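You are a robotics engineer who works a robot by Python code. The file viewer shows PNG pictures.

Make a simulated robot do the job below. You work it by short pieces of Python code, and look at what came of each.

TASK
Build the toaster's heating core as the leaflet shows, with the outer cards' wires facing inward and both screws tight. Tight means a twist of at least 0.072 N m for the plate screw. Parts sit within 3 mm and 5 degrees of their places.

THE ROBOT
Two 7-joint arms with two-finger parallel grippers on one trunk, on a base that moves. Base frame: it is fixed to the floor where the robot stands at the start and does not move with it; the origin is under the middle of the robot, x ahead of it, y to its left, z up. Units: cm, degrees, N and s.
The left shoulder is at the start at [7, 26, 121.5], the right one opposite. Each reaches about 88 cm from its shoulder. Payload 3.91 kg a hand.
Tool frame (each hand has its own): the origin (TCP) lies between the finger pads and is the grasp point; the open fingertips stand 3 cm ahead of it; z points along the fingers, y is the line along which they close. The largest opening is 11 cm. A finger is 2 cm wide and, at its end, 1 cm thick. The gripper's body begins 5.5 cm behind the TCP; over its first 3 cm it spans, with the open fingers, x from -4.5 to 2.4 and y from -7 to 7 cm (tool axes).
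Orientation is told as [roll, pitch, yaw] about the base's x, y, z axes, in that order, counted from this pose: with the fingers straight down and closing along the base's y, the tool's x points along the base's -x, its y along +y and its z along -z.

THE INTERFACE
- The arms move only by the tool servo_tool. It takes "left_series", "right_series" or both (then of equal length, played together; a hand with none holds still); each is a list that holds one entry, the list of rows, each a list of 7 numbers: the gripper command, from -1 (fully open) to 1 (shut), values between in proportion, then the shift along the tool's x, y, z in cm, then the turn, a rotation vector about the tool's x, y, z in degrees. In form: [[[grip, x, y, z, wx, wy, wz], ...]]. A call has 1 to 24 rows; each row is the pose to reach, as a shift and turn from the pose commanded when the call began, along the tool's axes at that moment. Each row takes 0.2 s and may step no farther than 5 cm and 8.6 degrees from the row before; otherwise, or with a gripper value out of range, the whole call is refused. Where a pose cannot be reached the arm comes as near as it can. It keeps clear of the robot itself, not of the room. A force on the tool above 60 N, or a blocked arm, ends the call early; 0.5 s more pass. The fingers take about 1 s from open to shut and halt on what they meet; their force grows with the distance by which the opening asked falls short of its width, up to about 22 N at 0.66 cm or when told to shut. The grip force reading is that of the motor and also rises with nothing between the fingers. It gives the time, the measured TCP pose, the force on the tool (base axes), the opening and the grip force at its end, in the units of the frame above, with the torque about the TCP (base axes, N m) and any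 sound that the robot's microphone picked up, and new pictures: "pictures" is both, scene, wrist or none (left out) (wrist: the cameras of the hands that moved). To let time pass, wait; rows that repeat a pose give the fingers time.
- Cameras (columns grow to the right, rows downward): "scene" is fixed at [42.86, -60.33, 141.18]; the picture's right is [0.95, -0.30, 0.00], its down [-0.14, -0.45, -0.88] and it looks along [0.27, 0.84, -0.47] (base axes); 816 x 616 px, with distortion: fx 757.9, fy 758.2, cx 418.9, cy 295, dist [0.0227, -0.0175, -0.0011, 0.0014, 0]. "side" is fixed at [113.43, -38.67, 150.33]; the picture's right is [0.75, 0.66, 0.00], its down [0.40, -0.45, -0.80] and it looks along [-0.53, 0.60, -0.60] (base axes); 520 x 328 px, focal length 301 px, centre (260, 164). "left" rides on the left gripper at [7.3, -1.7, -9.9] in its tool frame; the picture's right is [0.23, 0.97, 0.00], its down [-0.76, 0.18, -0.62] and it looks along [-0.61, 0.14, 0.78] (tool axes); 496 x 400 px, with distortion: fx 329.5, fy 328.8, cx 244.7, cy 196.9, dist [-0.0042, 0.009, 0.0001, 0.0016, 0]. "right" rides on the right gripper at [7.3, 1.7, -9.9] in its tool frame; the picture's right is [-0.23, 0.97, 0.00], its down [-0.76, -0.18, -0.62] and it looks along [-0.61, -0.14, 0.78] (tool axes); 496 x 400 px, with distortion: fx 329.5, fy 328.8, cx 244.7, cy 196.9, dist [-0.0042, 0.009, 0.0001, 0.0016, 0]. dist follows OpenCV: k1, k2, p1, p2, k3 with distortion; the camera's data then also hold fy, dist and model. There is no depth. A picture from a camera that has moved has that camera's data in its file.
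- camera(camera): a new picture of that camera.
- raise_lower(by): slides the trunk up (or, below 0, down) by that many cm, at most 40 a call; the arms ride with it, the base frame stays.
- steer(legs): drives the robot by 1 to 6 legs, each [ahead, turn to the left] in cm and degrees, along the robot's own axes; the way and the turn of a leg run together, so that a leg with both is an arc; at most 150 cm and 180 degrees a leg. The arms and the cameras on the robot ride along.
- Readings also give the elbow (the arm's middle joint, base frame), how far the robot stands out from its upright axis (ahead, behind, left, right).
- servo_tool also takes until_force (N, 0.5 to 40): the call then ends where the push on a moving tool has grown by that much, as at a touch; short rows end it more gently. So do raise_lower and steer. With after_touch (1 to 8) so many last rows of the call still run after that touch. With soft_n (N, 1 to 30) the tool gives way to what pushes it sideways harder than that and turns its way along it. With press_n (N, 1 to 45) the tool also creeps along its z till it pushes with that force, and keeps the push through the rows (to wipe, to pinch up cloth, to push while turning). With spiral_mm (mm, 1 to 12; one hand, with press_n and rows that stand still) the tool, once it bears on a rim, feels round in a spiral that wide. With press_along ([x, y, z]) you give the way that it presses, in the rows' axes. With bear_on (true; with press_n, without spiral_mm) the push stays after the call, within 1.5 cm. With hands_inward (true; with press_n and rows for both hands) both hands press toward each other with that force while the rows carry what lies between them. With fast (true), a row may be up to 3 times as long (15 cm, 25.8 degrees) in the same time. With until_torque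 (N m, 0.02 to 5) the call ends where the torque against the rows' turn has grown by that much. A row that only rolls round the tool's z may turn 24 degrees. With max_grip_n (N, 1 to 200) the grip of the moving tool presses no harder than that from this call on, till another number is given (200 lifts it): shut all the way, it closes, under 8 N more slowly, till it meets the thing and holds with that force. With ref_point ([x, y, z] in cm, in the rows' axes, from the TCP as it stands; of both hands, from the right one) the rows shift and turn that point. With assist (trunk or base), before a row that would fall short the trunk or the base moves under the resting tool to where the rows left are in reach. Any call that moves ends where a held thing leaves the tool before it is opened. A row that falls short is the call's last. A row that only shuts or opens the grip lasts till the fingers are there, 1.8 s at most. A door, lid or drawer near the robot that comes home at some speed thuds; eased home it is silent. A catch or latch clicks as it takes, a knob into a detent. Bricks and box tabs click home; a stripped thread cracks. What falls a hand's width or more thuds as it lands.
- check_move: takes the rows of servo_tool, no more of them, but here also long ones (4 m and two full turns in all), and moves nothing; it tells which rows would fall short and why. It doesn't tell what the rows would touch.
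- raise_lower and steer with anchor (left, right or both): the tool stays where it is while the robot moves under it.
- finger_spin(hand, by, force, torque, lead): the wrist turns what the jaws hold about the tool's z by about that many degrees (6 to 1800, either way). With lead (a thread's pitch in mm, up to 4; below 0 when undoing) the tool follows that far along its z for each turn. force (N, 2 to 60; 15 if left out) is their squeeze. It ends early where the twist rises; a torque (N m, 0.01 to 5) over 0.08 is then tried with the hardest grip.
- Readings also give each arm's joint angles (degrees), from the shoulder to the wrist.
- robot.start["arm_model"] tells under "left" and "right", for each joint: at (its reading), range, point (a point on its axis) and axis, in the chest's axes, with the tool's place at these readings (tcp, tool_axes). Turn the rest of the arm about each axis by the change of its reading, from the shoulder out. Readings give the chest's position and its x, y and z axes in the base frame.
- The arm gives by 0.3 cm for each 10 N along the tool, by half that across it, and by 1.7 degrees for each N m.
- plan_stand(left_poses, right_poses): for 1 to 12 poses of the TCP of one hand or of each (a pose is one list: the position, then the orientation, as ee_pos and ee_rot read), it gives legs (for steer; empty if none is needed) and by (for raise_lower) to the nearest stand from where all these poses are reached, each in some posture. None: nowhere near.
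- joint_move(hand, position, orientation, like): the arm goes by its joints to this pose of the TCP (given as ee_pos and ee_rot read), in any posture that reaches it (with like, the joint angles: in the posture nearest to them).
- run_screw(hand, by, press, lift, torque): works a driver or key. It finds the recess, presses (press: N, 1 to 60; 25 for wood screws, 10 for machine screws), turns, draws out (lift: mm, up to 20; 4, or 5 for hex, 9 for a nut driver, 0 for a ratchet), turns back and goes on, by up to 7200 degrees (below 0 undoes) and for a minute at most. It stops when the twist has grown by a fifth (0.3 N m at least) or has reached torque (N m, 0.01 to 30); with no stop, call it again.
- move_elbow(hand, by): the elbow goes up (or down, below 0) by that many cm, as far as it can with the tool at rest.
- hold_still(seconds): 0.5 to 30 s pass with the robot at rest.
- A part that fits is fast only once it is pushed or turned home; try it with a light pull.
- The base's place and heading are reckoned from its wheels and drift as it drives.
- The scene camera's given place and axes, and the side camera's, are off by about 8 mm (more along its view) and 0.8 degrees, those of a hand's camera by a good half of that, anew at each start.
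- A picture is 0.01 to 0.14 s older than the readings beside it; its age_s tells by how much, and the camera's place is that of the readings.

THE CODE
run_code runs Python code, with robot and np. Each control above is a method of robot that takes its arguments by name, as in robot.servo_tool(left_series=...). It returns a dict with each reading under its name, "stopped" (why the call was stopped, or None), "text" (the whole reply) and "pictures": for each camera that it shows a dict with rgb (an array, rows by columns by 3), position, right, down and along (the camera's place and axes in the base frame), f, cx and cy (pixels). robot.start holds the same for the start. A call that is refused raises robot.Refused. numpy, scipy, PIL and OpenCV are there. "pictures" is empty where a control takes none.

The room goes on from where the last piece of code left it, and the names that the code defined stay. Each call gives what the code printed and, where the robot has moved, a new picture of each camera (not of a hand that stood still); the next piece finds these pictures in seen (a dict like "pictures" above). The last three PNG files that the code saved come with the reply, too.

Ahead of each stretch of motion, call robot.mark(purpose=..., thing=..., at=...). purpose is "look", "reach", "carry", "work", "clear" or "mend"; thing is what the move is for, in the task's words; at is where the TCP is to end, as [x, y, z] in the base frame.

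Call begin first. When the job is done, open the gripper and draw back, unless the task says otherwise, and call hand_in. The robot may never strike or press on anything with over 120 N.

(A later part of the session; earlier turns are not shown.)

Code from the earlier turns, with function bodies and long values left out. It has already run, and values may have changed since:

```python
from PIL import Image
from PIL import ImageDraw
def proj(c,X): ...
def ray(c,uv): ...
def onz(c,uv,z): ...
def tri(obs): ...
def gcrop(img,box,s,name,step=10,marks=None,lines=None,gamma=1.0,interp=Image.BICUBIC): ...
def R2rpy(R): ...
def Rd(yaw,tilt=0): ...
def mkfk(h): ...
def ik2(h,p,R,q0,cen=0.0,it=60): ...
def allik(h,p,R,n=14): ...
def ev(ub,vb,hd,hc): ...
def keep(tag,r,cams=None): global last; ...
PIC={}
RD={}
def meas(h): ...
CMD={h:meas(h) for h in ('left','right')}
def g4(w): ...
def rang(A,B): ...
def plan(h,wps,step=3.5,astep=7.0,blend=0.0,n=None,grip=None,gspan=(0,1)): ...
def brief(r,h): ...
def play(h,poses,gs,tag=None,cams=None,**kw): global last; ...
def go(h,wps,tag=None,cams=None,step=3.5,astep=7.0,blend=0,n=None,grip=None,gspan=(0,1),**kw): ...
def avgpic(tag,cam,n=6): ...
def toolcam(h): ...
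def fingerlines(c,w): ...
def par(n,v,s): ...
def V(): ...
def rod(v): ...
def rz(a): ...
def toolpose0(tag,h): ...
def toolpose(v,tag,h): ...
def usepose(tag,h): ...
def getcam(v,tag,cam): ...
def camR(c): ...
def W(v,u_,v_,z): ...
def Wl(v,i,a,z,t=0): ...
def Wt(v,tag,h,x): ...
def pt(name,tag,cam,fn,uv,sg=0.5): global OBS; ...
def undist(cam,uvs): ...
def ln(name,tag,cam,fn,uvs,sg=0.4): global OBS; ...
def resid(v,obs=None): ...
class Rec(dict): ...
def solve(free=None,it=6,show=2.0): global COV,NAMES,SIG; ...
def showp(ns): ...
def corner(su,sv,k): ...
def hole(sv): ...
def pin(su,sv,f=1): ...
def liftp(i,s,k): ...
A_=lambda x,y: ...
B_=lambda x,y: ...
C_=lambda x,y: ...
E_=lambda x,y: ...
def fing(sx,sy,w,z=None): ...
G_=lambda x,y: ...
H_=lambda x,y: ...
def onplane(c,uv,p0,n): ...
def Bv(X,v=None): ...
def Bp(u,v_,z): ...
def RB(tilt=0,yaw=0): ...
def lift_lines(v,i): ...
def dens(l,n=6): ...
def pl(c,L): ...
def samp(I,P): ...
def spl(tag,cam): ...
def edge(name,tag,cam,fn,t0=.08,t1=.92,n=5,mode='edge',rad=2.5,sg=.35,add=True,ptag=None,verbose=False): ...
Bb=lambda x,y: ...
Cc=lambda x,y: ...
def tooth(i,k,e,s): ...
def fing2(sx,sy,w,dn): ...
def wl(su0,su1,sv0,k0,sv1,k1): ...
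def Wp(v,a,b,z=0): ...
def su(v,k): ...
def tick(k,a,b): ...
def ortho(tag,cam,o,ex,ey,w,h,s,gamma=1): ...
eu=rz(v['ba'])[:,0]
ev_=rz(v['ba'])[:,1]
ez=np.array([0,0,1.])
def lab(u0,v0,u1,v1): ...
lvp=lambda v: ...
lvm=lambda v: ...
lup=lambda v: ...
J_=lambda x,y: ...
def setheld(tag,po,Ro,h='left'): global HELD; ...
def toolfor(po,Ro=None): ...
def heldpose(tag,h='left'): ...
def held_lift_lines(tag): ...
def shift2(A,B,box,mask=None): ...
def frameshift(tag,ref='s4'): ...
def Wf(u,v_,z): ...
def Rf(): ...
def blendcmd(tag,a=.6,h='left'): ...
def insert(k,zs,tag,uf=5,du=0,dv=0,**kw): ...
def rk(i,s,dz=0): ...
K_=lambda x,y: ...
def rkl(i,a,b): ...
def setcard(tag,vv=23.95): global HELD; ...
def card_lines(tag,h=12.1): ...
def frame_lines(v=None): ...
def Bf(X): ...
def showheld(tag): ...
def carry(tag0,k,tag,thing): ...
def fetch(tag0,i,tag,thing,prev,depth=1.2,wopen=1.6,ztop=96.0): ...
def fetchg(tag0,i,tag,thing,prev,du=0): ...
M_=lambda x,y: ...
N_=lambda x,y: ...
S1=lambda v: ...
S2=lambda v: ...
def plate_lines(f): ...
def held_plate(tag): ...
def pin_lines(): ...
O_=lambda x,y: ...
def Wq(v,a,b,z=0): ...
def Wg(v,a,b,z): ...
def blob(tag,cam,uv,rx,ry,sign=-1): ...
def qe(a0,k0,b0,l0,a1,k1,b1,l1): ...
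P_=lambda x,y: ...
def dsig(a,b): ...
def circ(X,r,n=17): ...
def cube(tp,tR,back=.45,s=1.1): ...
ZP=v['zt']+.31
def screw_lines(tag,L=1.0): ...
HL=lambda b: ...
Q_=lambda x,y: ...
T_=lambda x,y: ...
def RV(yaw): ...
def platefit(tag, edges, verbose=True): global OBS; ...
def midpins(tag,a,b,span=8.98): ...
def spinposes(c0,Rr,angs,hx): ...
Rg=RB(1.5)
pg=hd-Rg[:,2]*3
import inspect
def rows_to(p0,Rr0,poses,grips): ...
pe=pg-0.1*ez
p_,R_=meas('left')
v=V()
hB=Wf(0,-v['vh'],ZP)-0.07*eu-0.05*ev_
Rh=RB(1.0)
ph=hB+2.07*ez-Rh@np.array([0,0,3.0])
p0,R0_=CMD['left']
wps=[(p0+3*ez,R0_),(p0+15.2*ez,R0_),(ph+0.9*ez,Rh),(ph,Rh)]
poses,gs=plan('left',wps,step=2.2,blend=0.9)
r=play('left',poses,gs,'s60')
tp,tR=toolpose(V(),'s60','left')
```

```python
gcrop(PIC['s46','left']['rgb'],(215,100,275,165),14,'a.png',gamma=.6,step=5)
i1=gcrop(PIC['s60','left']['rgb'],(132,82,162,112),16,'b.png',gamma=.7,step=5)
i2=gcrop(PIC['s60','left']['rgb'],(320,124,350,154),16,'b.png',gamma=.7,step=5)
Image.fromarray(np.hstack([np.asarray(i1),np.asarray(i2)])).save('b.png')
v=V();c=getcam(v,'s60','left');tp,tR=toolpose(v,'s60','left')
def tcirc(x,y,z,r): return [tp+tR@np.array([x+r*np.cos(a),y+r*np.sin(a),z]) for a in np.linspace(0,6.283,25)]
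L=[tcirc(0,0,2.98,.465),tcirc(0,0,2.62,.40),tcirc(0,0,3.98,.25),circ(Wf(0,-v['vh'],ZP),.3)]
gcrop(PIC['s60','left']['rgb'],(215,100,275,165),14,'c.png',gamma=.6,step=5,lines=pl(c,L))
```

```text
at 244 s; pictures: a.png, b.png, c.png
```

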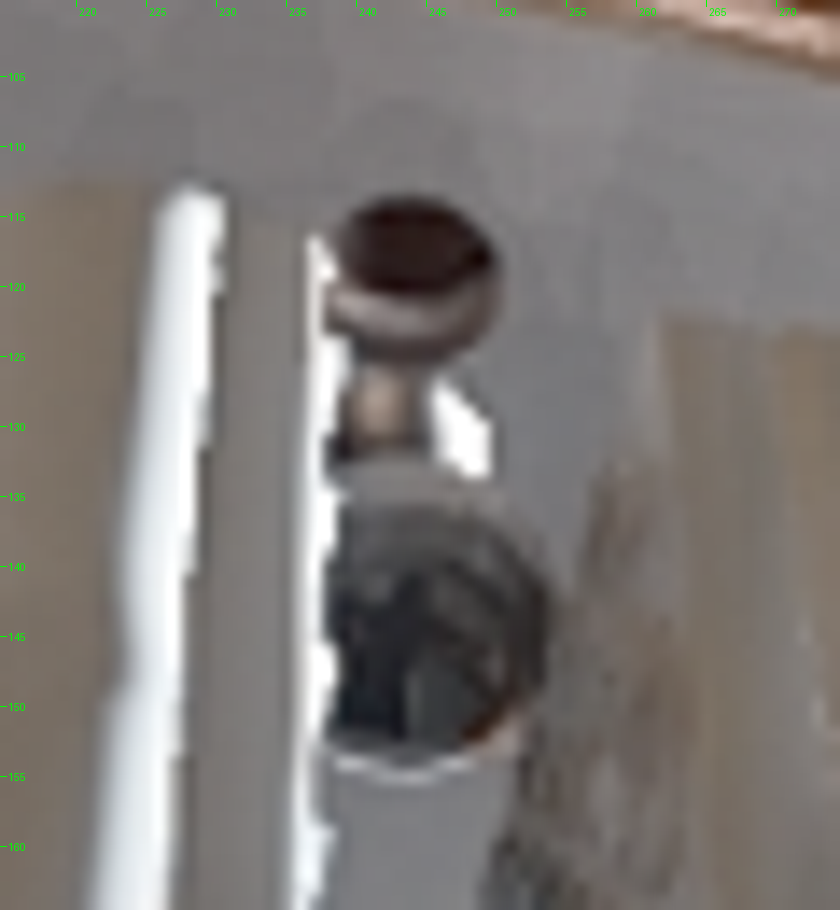

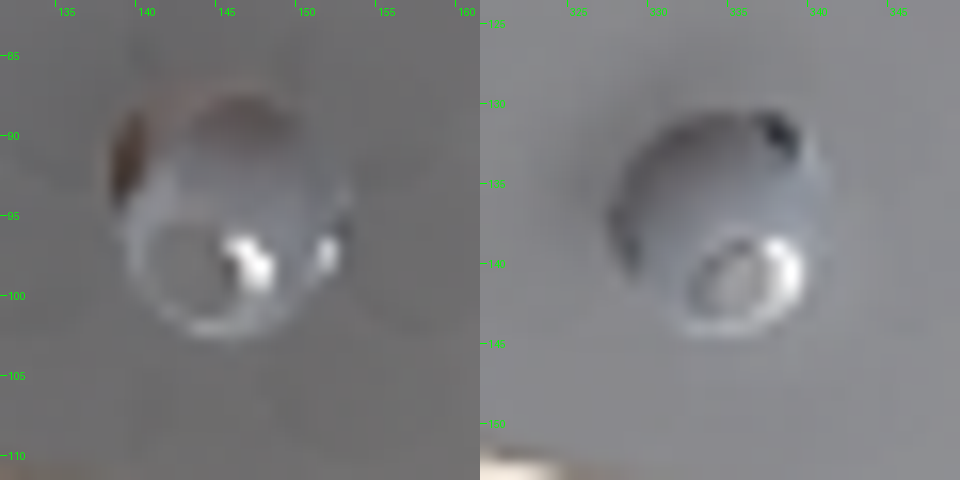

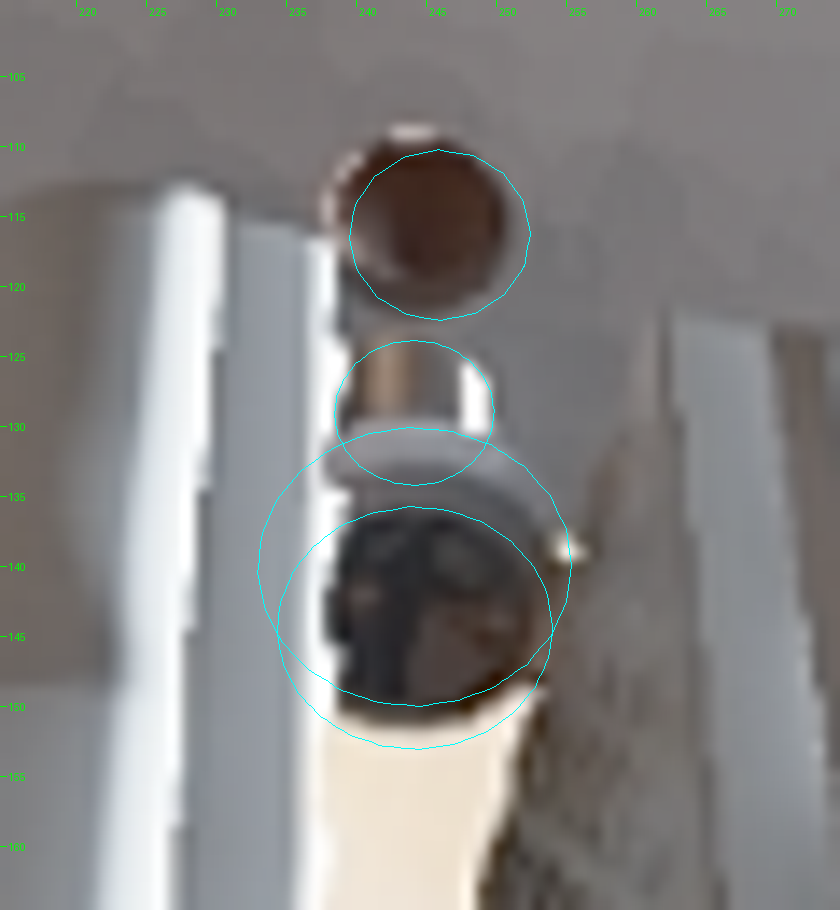

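```python
M=midpins('s60',(144.3,98.4),(335.4,141.0))
print('pins mid',Bf(M))
Hh=onz(c,(244.2,115.3),ZP);print('plate hole',Bf(Hh),'in tool',tR.T@(Hh-tp))
for dz in(0,):
    for nm,uv,z in [('head',(244,139.0),2.98),('top',(244,143.3),2.62),('tip',(244,127.9),3.98)]:
        X=onplane(c,uv,tp+tR@[0,0,z],tR[:,2]);print(nm,tR.T@(X-tp),Bf(X))
print(Bf(CMD['left'][0]))
```

```text
s60 pin tops z-ZP 0.29 mid [ -0.069 -17.422  97.914] in tool [ 0.011 -0.004  4.795] yaw -0.18
pins mid [-0.069 -8.759 97.914]
plate hole [-0.092 -8.629 97.623] in tool [ 0.135 -0.028  5.089]
head [ 0.054 -0.02   2.98 ] [-0.091 -8.75  99.73 ]
top [ 0.055 -0.02   2.62 ] [ -0.092  -8.756 100.09 ]
tip [ 0.054 -0.019  3.98 ] [-0.087 -8.731 98.73 ]
[ -0.07   -8.765 102.692]
at 244 s; pictures: none, as the robot has not moved
```

```python
hxB=np.array([0.054,-0.02,0.0])
p0,R0_=CMD['left']
d=0.03*ev_
zs=[0.35,0.7,0.95,1.15,1.35,1.5,1.65,1.8,1.9,2.0]
poses=[(p0+d*min(1,z/0.7)-z*ez,R0_) for z in zs]
r=play('left',poses,[1.0]*len(poses),'s61',until_force=2.0)
avgpic('s61','left',6)
tp,tR=toolpose(V(),'s61','left');print(Bf(tp),R2rpy(tR),'underside above plate',tp[2]-2.98-ZP)
gcrop(PIC['s61','left']['rgb'],(120,70,370,190),5,'a.png',gamma=.7)
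gcrop(PIC['s61','left']['rgb'],(215,100,275,165),14,'b.png',gamma=.6,step=5)
```

```text
t=246.6 left B=[ -0.129  -8.732 101.14 ] rot=[0.2, 1.1, -82.1] F=[-1.3, 0.5, 0.0] T=[0.01, 0.03, -0.04] w=0.78 gf=22.4 q=[96.2, 13.2, -112.3, 112.3, -69.5, -2.3, 97.6] chestz=133.62 stopped=stopped in row 9 (left hand): the force on the tool changed by as much as was asked; the commanded pose now lies on the row's line, as far along as the tool got ["left joints allow a turn about the tool's z of: [270.0, -70.0]", "stopped in row 9 (left hand): the force on the tool changed by as much as was asked; the commanded pose now lies on the row's line, as far along as the tool got"]
[ -0.107  -8.73  101.064] [  0.234   1.101 -82.165] underside above plate 0.4611339450022456
at 247 s; pictures: scene, left, side, a.png, b.png
```

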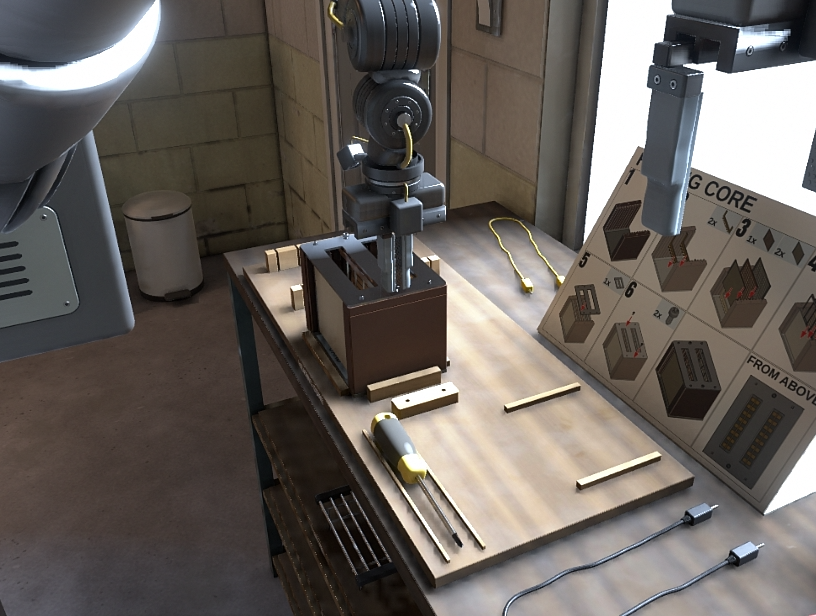

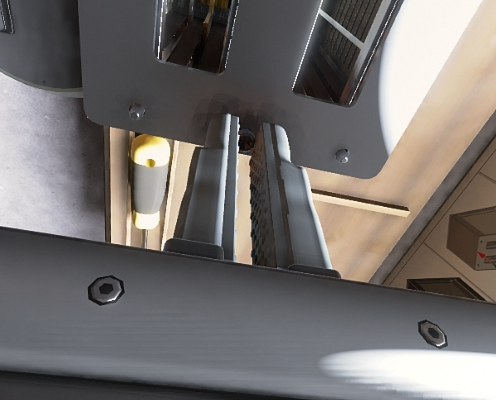

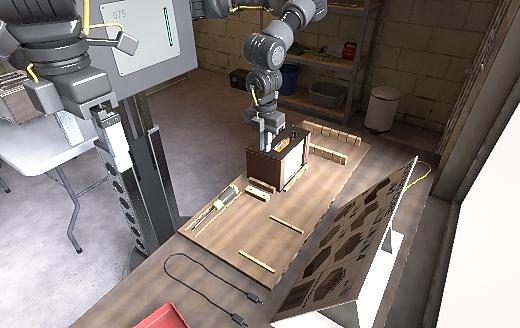

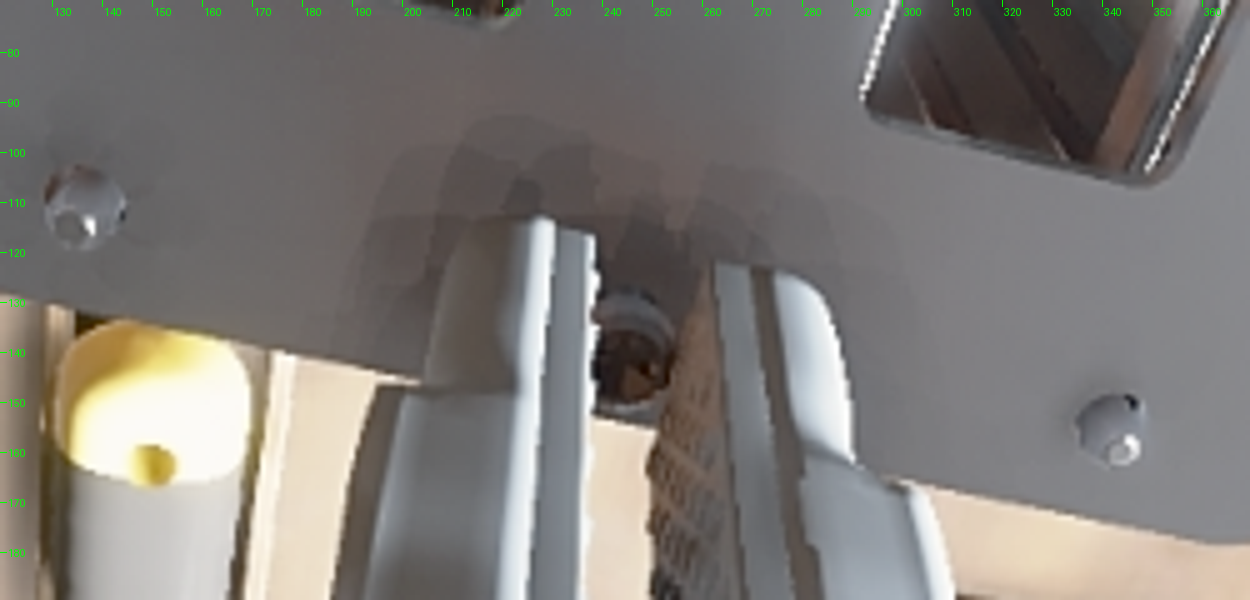

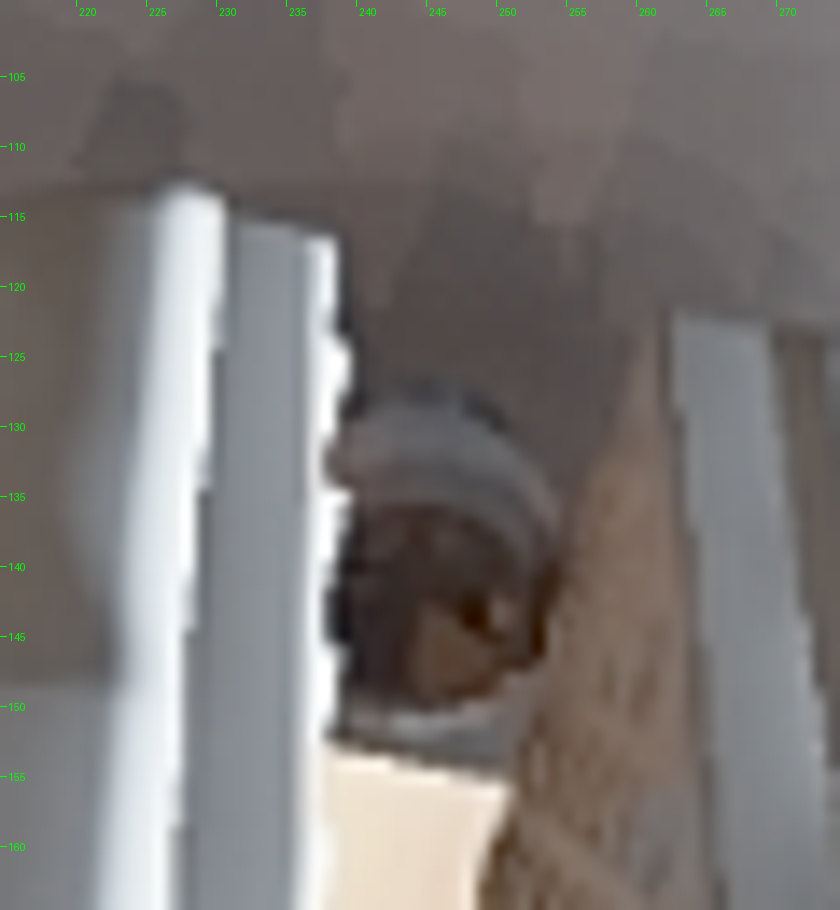

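```python
blendcmd('s61',0.6)
p0,R0_=CMD['left']
hx3=np.array([0.054,-0.02,3.2])
c0=p0+R0_@hx3
yaw0=R2rpy(R0_)[2]
Rr=RV(yaw0)
angs=[5,20]+list(np.arange(43,240,23.0))+[245,252]
poses=spinposes(c0,Rr,angs,hx3)
rows=rows_to(p0,R0_,poses,[1.0]*len(poses));print(np.round(rows,2))
print(robot.check_move(left_series=[rows])['text'])
robot.mark(purpose='work',thing='second plate screw',at=list(map(float,poses[-1][0])))
r=play('left',poses,[1.0]*len(poses),'s62',press_n=4)
avgpic('s62','left',6)
tp,tR=toolpose(V(),'s62','left');print(Bf(tp),R2rpy(tR),'underside above plate',tp[2]-2.98-ZP)
gcrop(PIC['s62','left']['rgb'],(120,70,370,190),5,'a.png',gamma=.7)
gcrop(PIC['s62','left']['rgb'],(215,100,275,165),14,'b.png',gamma=.6,step=5)
```

```text
[[  1.     0.06   0.01  -0.     0.17  -1.11   5.  ]
 [  1.     0.06  -0.01  -0.     0.03  -1.13  20.  ]
 [  1.     0.06  -0.03  -0.    -0.2   -1.13  43.  ]
 [  1.     0.08  -0.05  -0.    -0.44  -1.1   66.  ]
 [  1.     0.09  -0.06   0.    -0.68  -1.04  88.99]
 [  1.     0.12  -0.07   0.    -0.93  -0.94 111.99]
 [  1.     0.14  -0.06   0.    -1.19  -0.8  134.99]
 [  1.     0.16  -0.05   0.    -1.46  -0.6  157.99]
 [  1.     0.17  -0.03   0.    -1.74  -0.33 180.99]
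 [  1.     0.17  -0.     0.    -2.04   0.02 203.99]
 [  1.     0.17   0.02   0.    -2.37   0.51 226.98]
 [  1.     0.16   0.03   0.    -2.65   1.03 244.98]
 [  1.     0.15   0.04   0.    -2.77   1.27 251.98]]
every row is in reach
t=249.7 left B=[ -0.063  -8.62  101.1  ] rot=[-0.3, 0.3, 25.2] F=[0.2, -1.5, 6.8] T=[0.0, -0.02, -0.01] w=0.78 gf=22.0 q=[104.2, 10.2, -125.4, 113.5, -54.1, 0.9, -153.5] chestz=133.63 stopped=None ["left joints allow a turn about the tool's z of: [20.0, -330.0]"]
[ -0.109  -8.634 101.06 ] [-0.304  0.326 25.235] underside above plate 0.45678633529978185
at 250 s; pictures: scene, left, side, a.png, b.png
```

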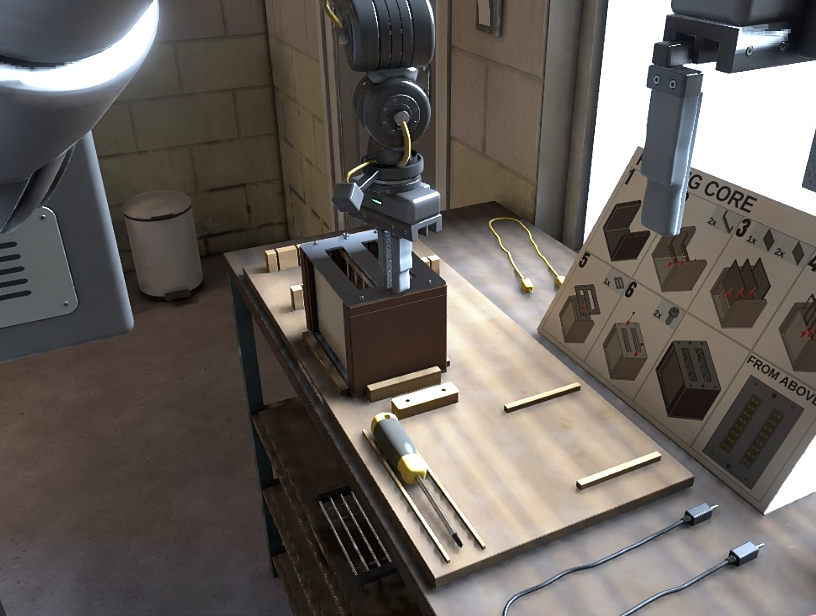

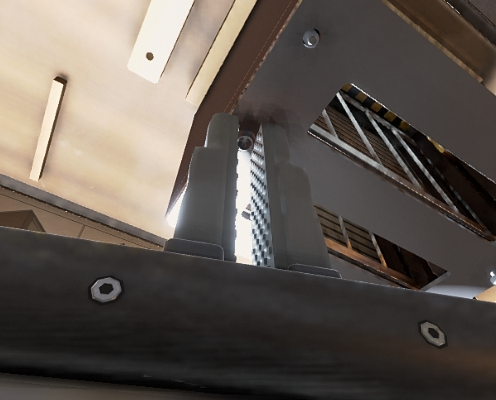

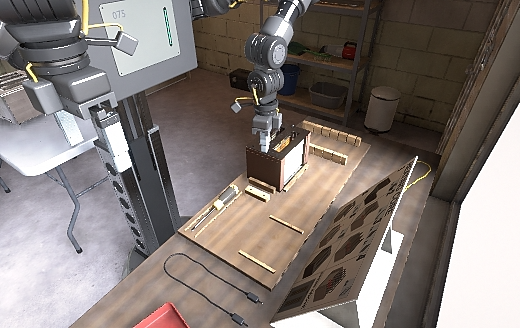

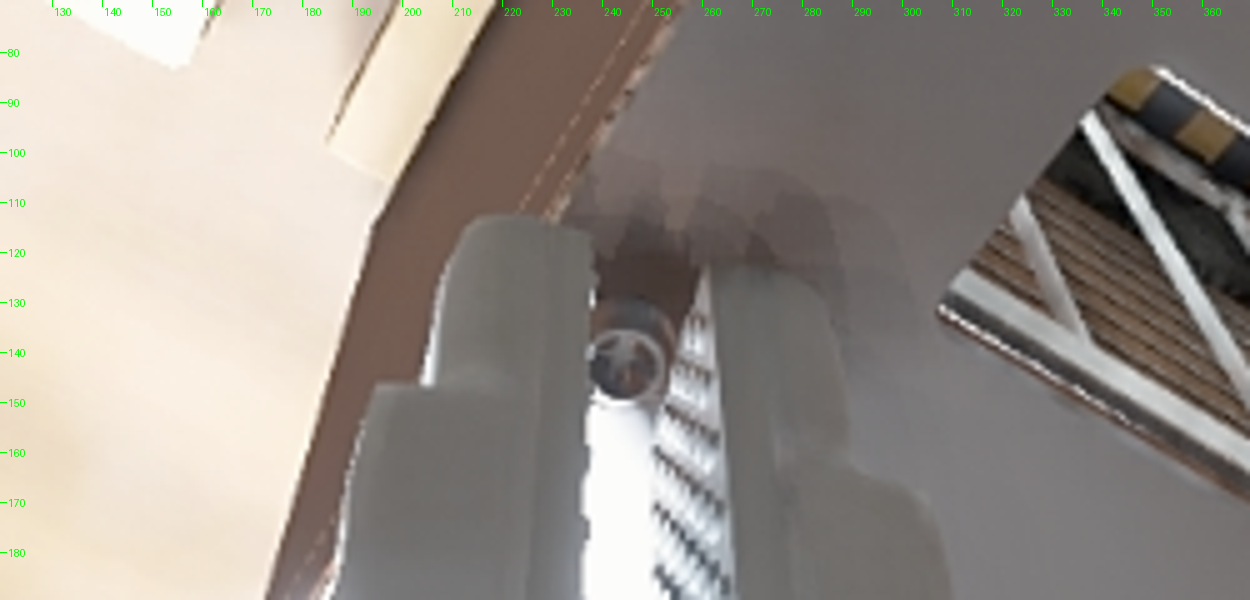

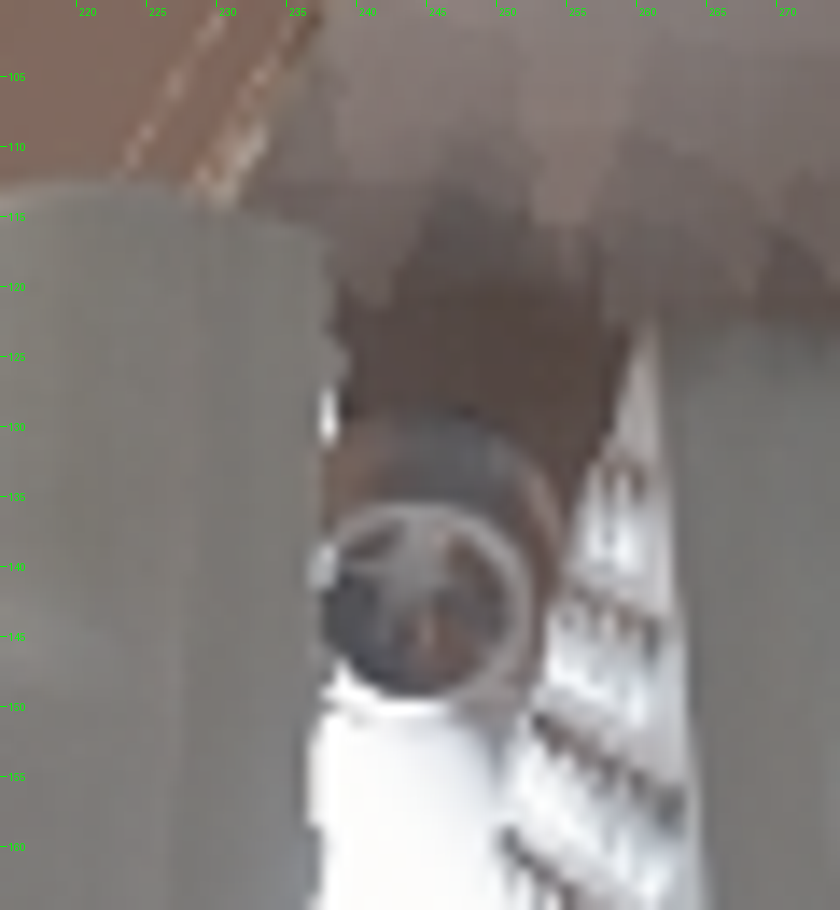

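```python
rows=[[1.0,0,0,-z,0,0,0] for z in(0.1,0.2,0.27,0.27,0.27,0.27)]
r=robot.servo_tool(left_series=[rows]);last=r;brief(r,'left')
keep('s63',r,['left','scene']);avgpic('s63','left',6);avgpic('s63','scene',8)
tp,tR=toolpose(V(),'s63','left');print(Bf(tp),R2rpy(tR))
gcrop(PIC['s63','left']['rgb'],(215,100,275,165),14,'b.png',gamma=.6,step=5)
gcrop(PIC['s63','scene']['rgb'],(330,222,430,312),10,'a.png',gamma=.7,step=10)
```

```text
t=251.0 left B=[ -0.054  -8.621 101.1  ] rot=[-0.4, 0.5, 25.5] F=[-0.7, -2.2, -2.2] T=[-0.06, 0.05, -0.01] w=0.78 gf=22.0 q=[104.3, 10.2, -125.3, 113.5, -54.2, 1.0, -153.2] chestz=133.57 stopped=None ["left joints allow a turn about the tool's z of: [20.0, -330.0]"]
[ -0.085  -8.616 101.066] [-0.35   0.531 25.474]
at 251 s; pictures: scene, side, b.png, a.png
```

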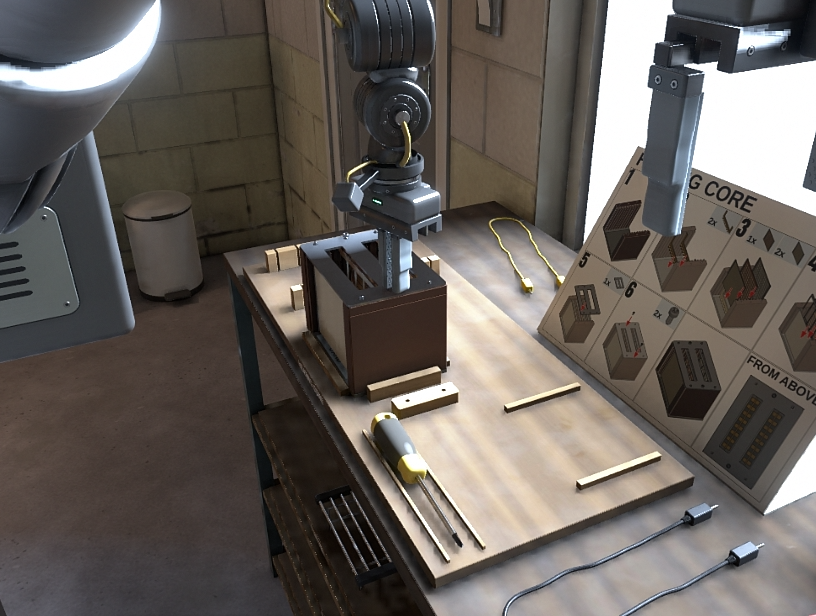

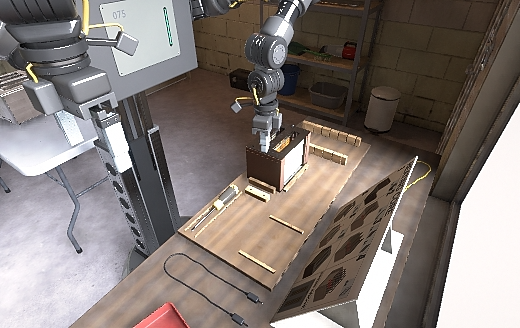

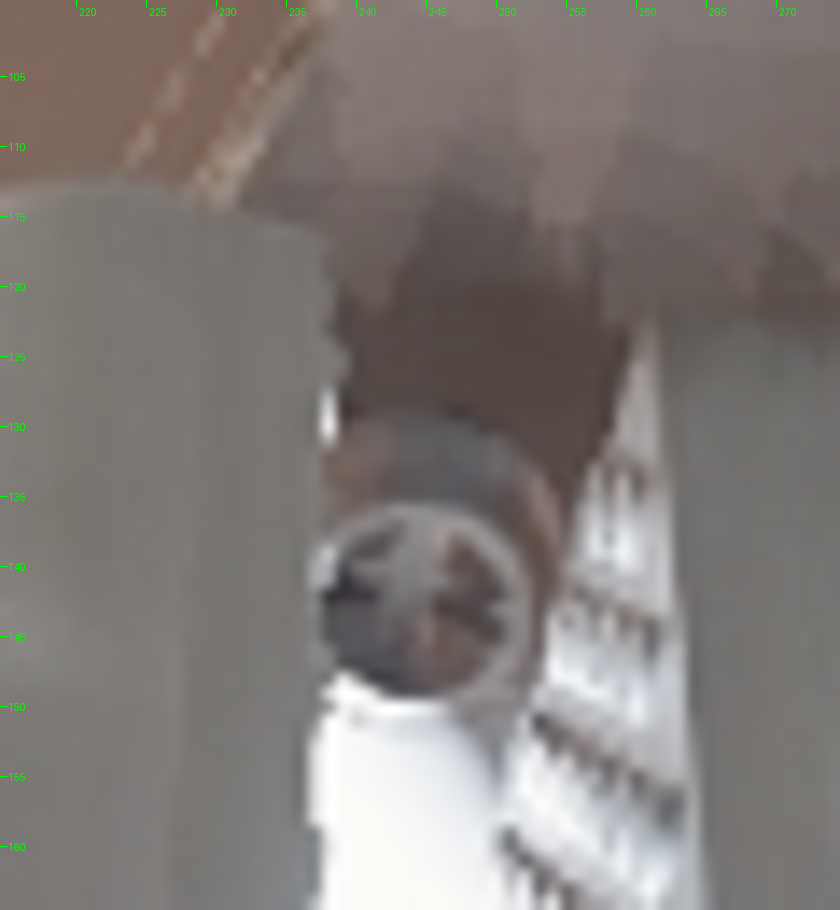

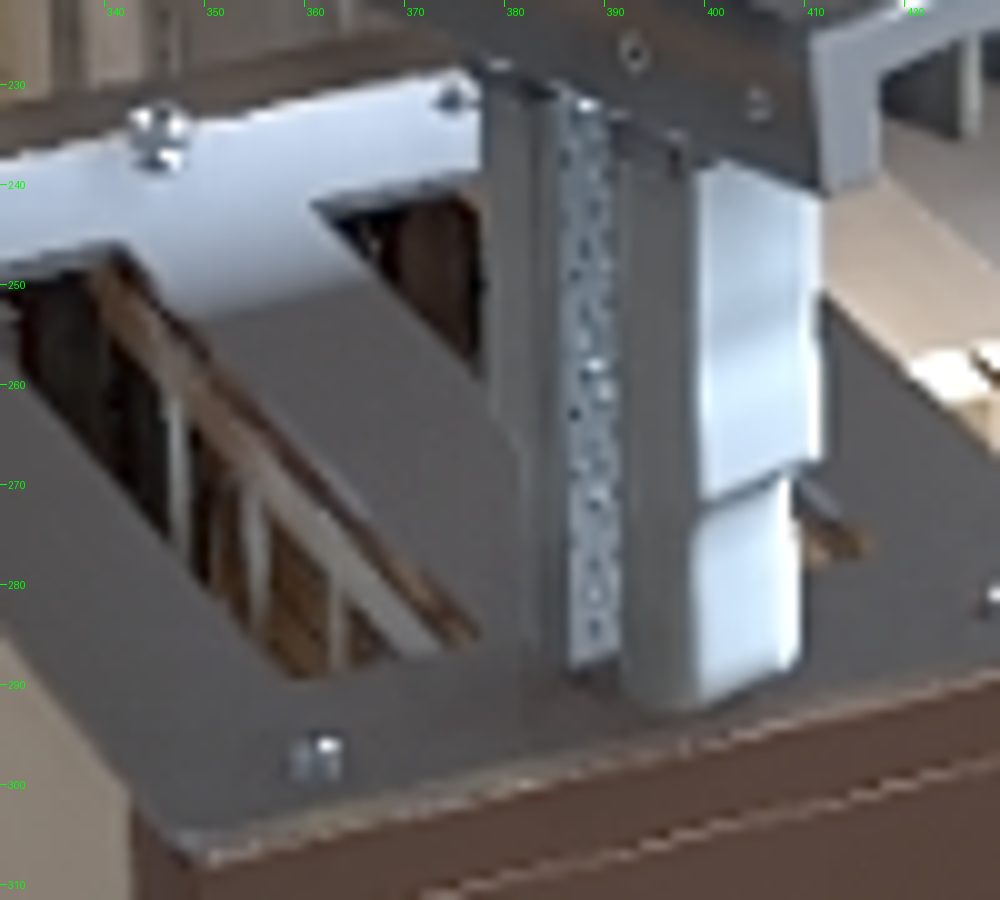

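```python
avgpic('s63','scene',14)
gcrop(PIC['s63','scene']['rgb'],(350,400,500,570),6,'a.png',gamma=.9,step=10)
Image.fromarray(PIC['s38','left']['rgb']).resize((992,800),Image.BICUBIC).save('b.png')
gcrop(PIC['s60','left']['rgb'],(100,105,200,255),6,'c.png',gamma=1.3,step=10)
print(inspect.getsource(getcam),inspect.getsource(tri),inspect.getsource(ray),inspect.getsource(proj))
print({k:round(x,3) for k,x in V().items() if not k.startswith(('s1','s2','s3','s4','s5','s6','s7','s8','s9','T'))})
```

```text
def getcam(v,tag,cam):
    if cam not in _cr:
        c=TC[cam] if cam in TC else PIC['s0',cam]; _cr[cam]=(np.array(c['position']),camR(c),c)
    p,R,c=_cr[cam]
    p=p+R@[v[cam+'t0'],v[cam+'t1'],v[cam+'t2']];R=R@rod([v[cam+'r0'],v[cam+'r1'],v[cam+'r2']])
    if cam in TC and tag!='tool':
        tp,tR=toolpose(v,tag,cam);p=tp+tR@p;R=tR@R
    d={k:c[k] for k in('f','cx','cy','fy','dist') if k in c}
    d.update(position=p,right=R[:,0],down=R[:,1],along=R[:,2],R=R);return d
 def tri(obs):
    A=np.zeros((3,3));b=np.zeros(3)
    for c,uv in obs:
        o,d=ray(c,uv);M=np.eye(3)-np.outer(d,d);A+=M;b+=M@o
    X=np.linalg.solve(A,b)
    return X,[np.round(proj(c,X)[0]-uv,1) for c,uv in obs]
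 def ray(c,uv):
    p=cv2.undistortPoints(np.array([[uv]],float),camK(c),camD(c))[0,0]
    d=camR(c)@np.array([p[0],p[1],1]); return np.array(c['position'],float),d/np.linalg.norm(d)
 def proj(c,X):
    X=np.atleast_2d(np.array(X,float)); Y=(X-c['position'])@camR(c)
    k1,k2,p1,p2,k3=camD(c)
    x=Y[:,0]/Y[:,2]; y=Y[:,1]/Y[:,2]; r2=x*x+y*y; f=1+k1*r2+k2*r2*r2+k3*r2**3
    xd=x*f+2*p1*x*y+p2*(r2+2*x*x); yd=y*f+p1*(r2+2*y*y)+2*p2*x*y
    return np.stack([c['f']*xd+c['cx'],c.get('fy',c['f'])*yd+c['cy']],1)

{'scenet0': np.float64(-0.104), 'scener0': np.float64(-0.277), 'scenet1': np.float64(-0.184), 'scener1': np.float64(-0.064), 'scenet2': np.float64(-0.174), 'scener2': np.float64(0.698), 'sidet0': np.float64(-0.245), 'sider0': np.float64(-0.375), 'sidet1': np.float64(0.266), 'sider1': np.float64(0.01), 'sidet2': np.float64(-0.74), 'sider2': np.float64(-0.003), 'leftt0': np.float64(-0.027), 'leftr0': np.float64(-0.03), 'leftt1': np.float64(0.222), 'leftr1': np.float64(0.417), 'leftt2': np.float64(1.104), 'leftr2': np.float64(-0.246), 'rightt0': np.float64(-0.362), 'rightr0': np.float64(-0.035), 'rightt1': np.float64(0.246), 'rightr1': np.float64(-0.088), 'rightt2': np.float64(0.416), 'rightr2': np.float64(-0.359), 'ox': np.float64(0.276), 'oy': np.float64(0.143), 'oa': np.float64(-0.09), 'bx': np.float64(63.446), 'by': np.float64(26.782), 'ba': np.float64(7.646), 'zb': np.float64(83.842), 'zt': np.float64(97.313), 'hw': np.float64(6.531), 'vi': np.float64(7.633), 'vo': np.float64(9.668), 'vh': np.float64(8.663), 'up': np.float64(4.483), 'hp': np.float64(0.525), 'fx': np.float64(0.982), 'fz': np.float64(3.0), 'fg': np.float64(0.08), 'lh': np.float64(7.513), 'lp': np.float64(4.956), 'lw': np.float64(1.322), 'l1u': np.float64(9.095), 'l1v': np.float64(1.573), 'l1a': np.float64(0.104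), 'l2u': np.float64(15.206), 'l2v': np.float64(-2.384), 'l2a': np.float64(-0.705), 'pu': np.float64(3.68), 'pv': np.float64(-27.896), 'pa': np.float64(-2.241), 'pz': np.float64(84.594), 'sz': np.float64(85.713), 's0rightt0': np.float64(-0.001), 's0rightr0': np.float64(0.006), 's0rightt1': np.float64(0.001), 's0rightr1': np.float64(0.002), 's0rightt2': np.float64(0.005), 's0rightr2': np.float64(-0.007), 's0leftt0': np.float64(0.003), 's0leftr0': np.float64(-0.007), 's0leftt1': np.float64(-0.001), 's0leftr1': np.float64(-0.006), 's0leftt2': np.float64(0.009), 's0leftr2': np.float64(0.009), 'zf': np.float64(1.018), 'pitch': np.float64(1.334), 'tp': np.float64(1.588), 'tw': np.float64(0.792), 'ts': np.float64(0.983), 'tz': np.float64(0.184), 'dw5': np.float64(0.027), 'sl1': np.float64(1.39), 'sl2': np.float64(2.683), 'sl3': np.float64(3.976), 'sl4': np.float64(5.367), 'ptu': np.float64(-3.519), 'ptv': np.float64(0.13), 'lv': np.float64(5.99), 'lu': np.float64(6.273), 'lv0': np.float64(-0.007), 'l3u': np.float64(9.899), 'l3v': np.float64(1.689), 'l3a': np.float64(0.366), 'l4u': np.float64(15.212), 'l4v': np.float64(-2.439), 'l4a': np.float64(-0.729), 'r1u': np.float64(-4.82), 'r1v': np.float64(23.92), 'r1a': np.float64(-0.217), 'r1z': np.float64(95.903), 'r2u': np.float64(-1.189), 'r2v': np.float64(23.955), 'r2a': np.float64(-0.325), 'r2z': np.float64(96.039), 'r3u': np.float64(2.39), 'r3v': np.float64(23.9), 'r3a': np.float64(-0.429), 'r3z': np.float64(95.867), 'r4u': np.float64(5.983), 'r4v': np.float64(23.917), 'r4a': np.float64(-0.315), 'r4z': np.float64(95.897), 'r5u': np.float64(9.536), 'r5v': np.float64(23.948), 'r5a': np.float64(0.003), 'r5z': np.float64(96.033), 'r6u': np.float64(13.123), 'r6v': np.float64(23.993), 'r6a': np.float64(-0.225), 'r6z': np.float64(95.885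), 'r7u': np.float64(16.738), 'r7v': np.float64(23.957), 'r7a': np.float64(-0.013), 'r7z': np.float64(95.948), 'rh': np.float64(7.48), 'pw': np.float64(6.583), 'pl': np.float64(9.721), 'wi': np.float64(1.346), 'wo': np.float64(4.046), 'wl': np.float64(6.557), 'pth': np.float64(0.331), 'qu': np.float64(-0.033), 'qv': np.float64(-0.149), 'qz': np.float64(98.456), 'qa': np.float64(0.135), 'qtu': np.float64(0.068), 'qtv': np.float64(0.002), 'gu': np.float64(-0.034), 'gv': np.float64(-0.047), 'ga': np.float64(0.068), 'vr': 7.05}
at 251 s; pictures: a.png, b.png, c.png
```

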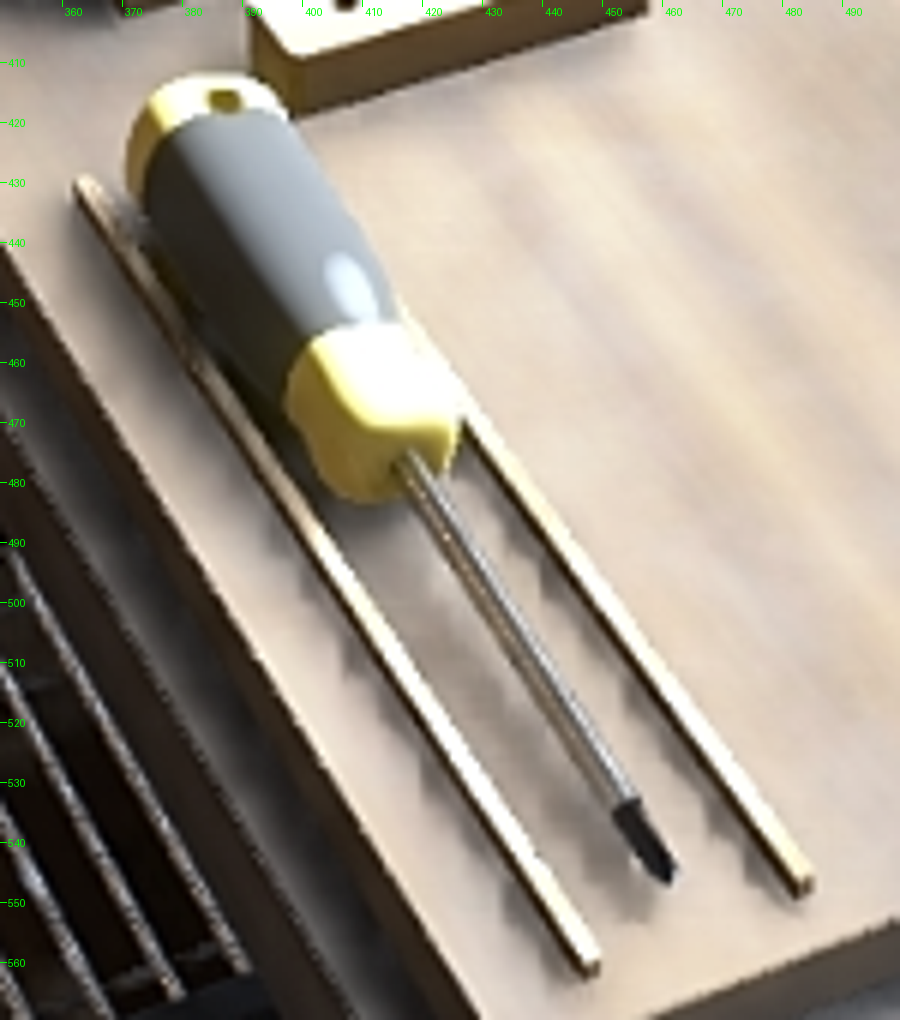

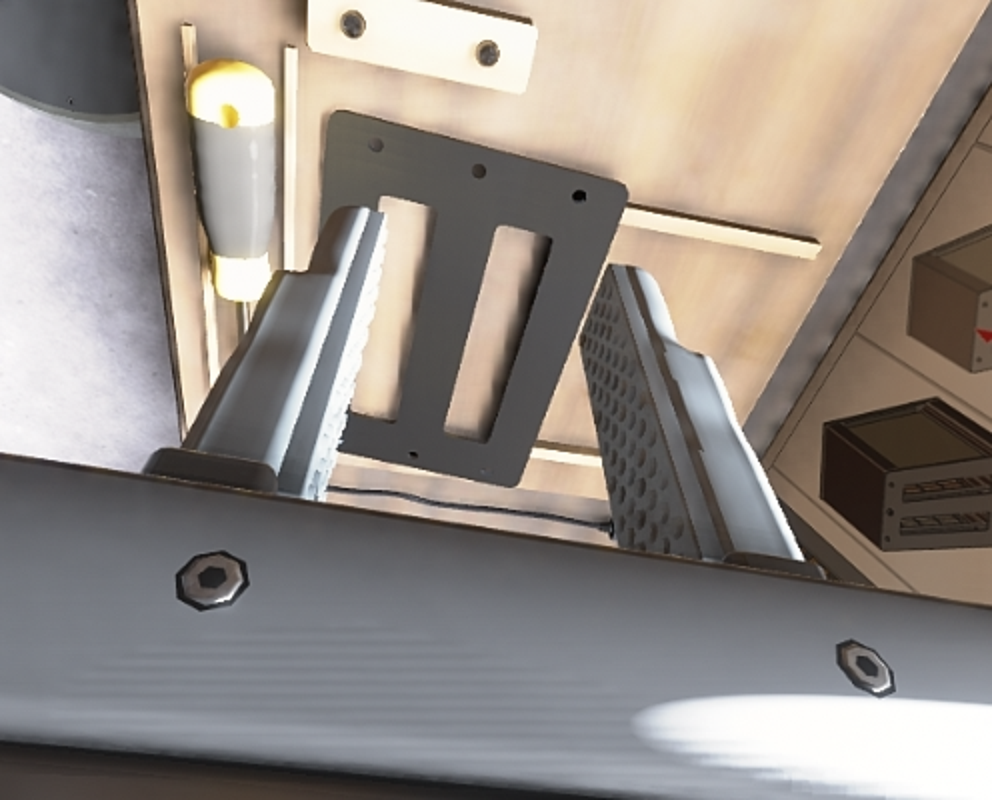

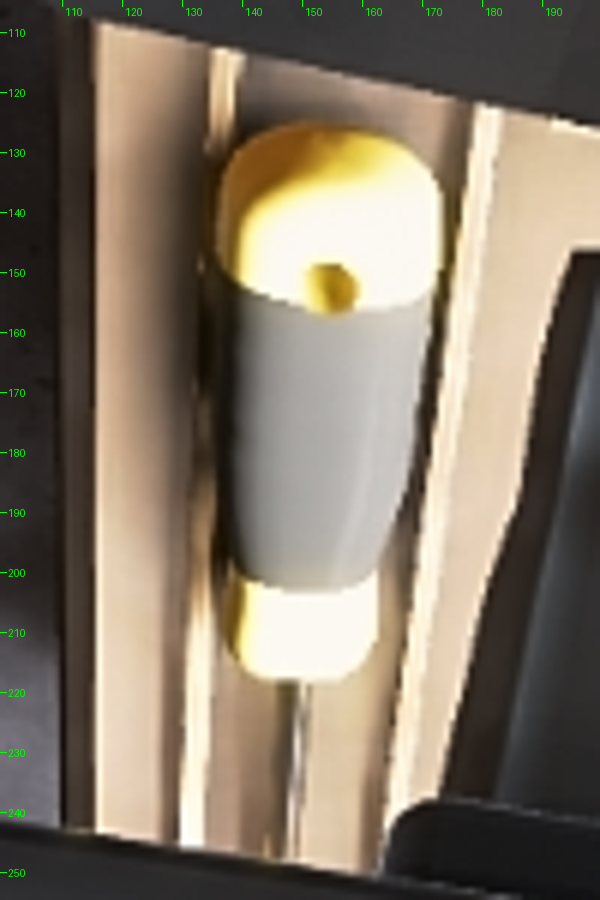

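```python
v=V()
P0=W(v,-6,-16,85.45);P1=W(v,-6,-36.7,85.45)
tiles=[]
for (t,cn) in PIC:
    if cn in('left','right') and t in RD and t not in('s57',):
        try: c=getcam(v,t,cn)
        except Exception as e: continue
        X=np.array([P0,P1]);z=(X-c['position'])@camR(c)[:,2]
        if (z<3).any(): continue
        uv=proj(c,X)
        if (uv[:,0]>0).all() and (uv[:,0]<496).all() and (uv[:,1]>0).all() and (uv[:,1]<270).all():
            print(t,cn,uv.round().tolist(),z.round())
            im=Image.fromarray(PIC[t,cn]['rgb']).copy();ImageDraw.Draw(im).text((5,385),t+cn,fill=(0,255,0));tiles.append(np.asarray(im))
while len(tiles)%4: tiles.append(np.zeros_like(tiles[0]))
Image.fromarray(np.vstack([np.hstack(tiles[i:i+4]) for i in range(0,len(tiles),4)])).save('a.png')
avgpic('s63','side',10) if ('s63','side') in PIC else None
PIC['s63','side']=robot.camera(camera='side')['pictures']['side'];avgpic('s63','side',12)
gcrop(PIC['s63','side']['rgb'],(180,175,255,245),12,'b.png',gamma=1.0,step=5)
```

```text
s0 right [[330.0, 112.0], [191.0, 158.0]] [44. 49.]
s1 right [[315.0, 81.0], [199.0, 122.0]] [54. 58.]
s4 left [[149.0, 186.0], [142.0, 267.0]] [53. 66.]
s17 left [[165.0, 146.0], [153.0, 254.0]] [41. 53.]
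s20 left [[124.0, 141.0], [123.0, 252.0]] [40. 53.]
s23 left [[209.0, 157.0], [188.0, 262.0]] [42. 54.]
s26 left [[200.0, 153.0], [181.0, 259.0]] [41. 54.]
s29 left [[179.0, 151.0], [165.0, 258.0]] [41. 54.]
s32 left [[156.0, 145.0], [147.0, 254.0]] [41. 53.]
s35 left [[135.0, 142.0], [131.0, 253.0]] [41. 53.]
s38 left [[114.0, 20.0], [123.0, 222.0]] [24. 37.]
at 251 s; pictures: a.png, b.png
```

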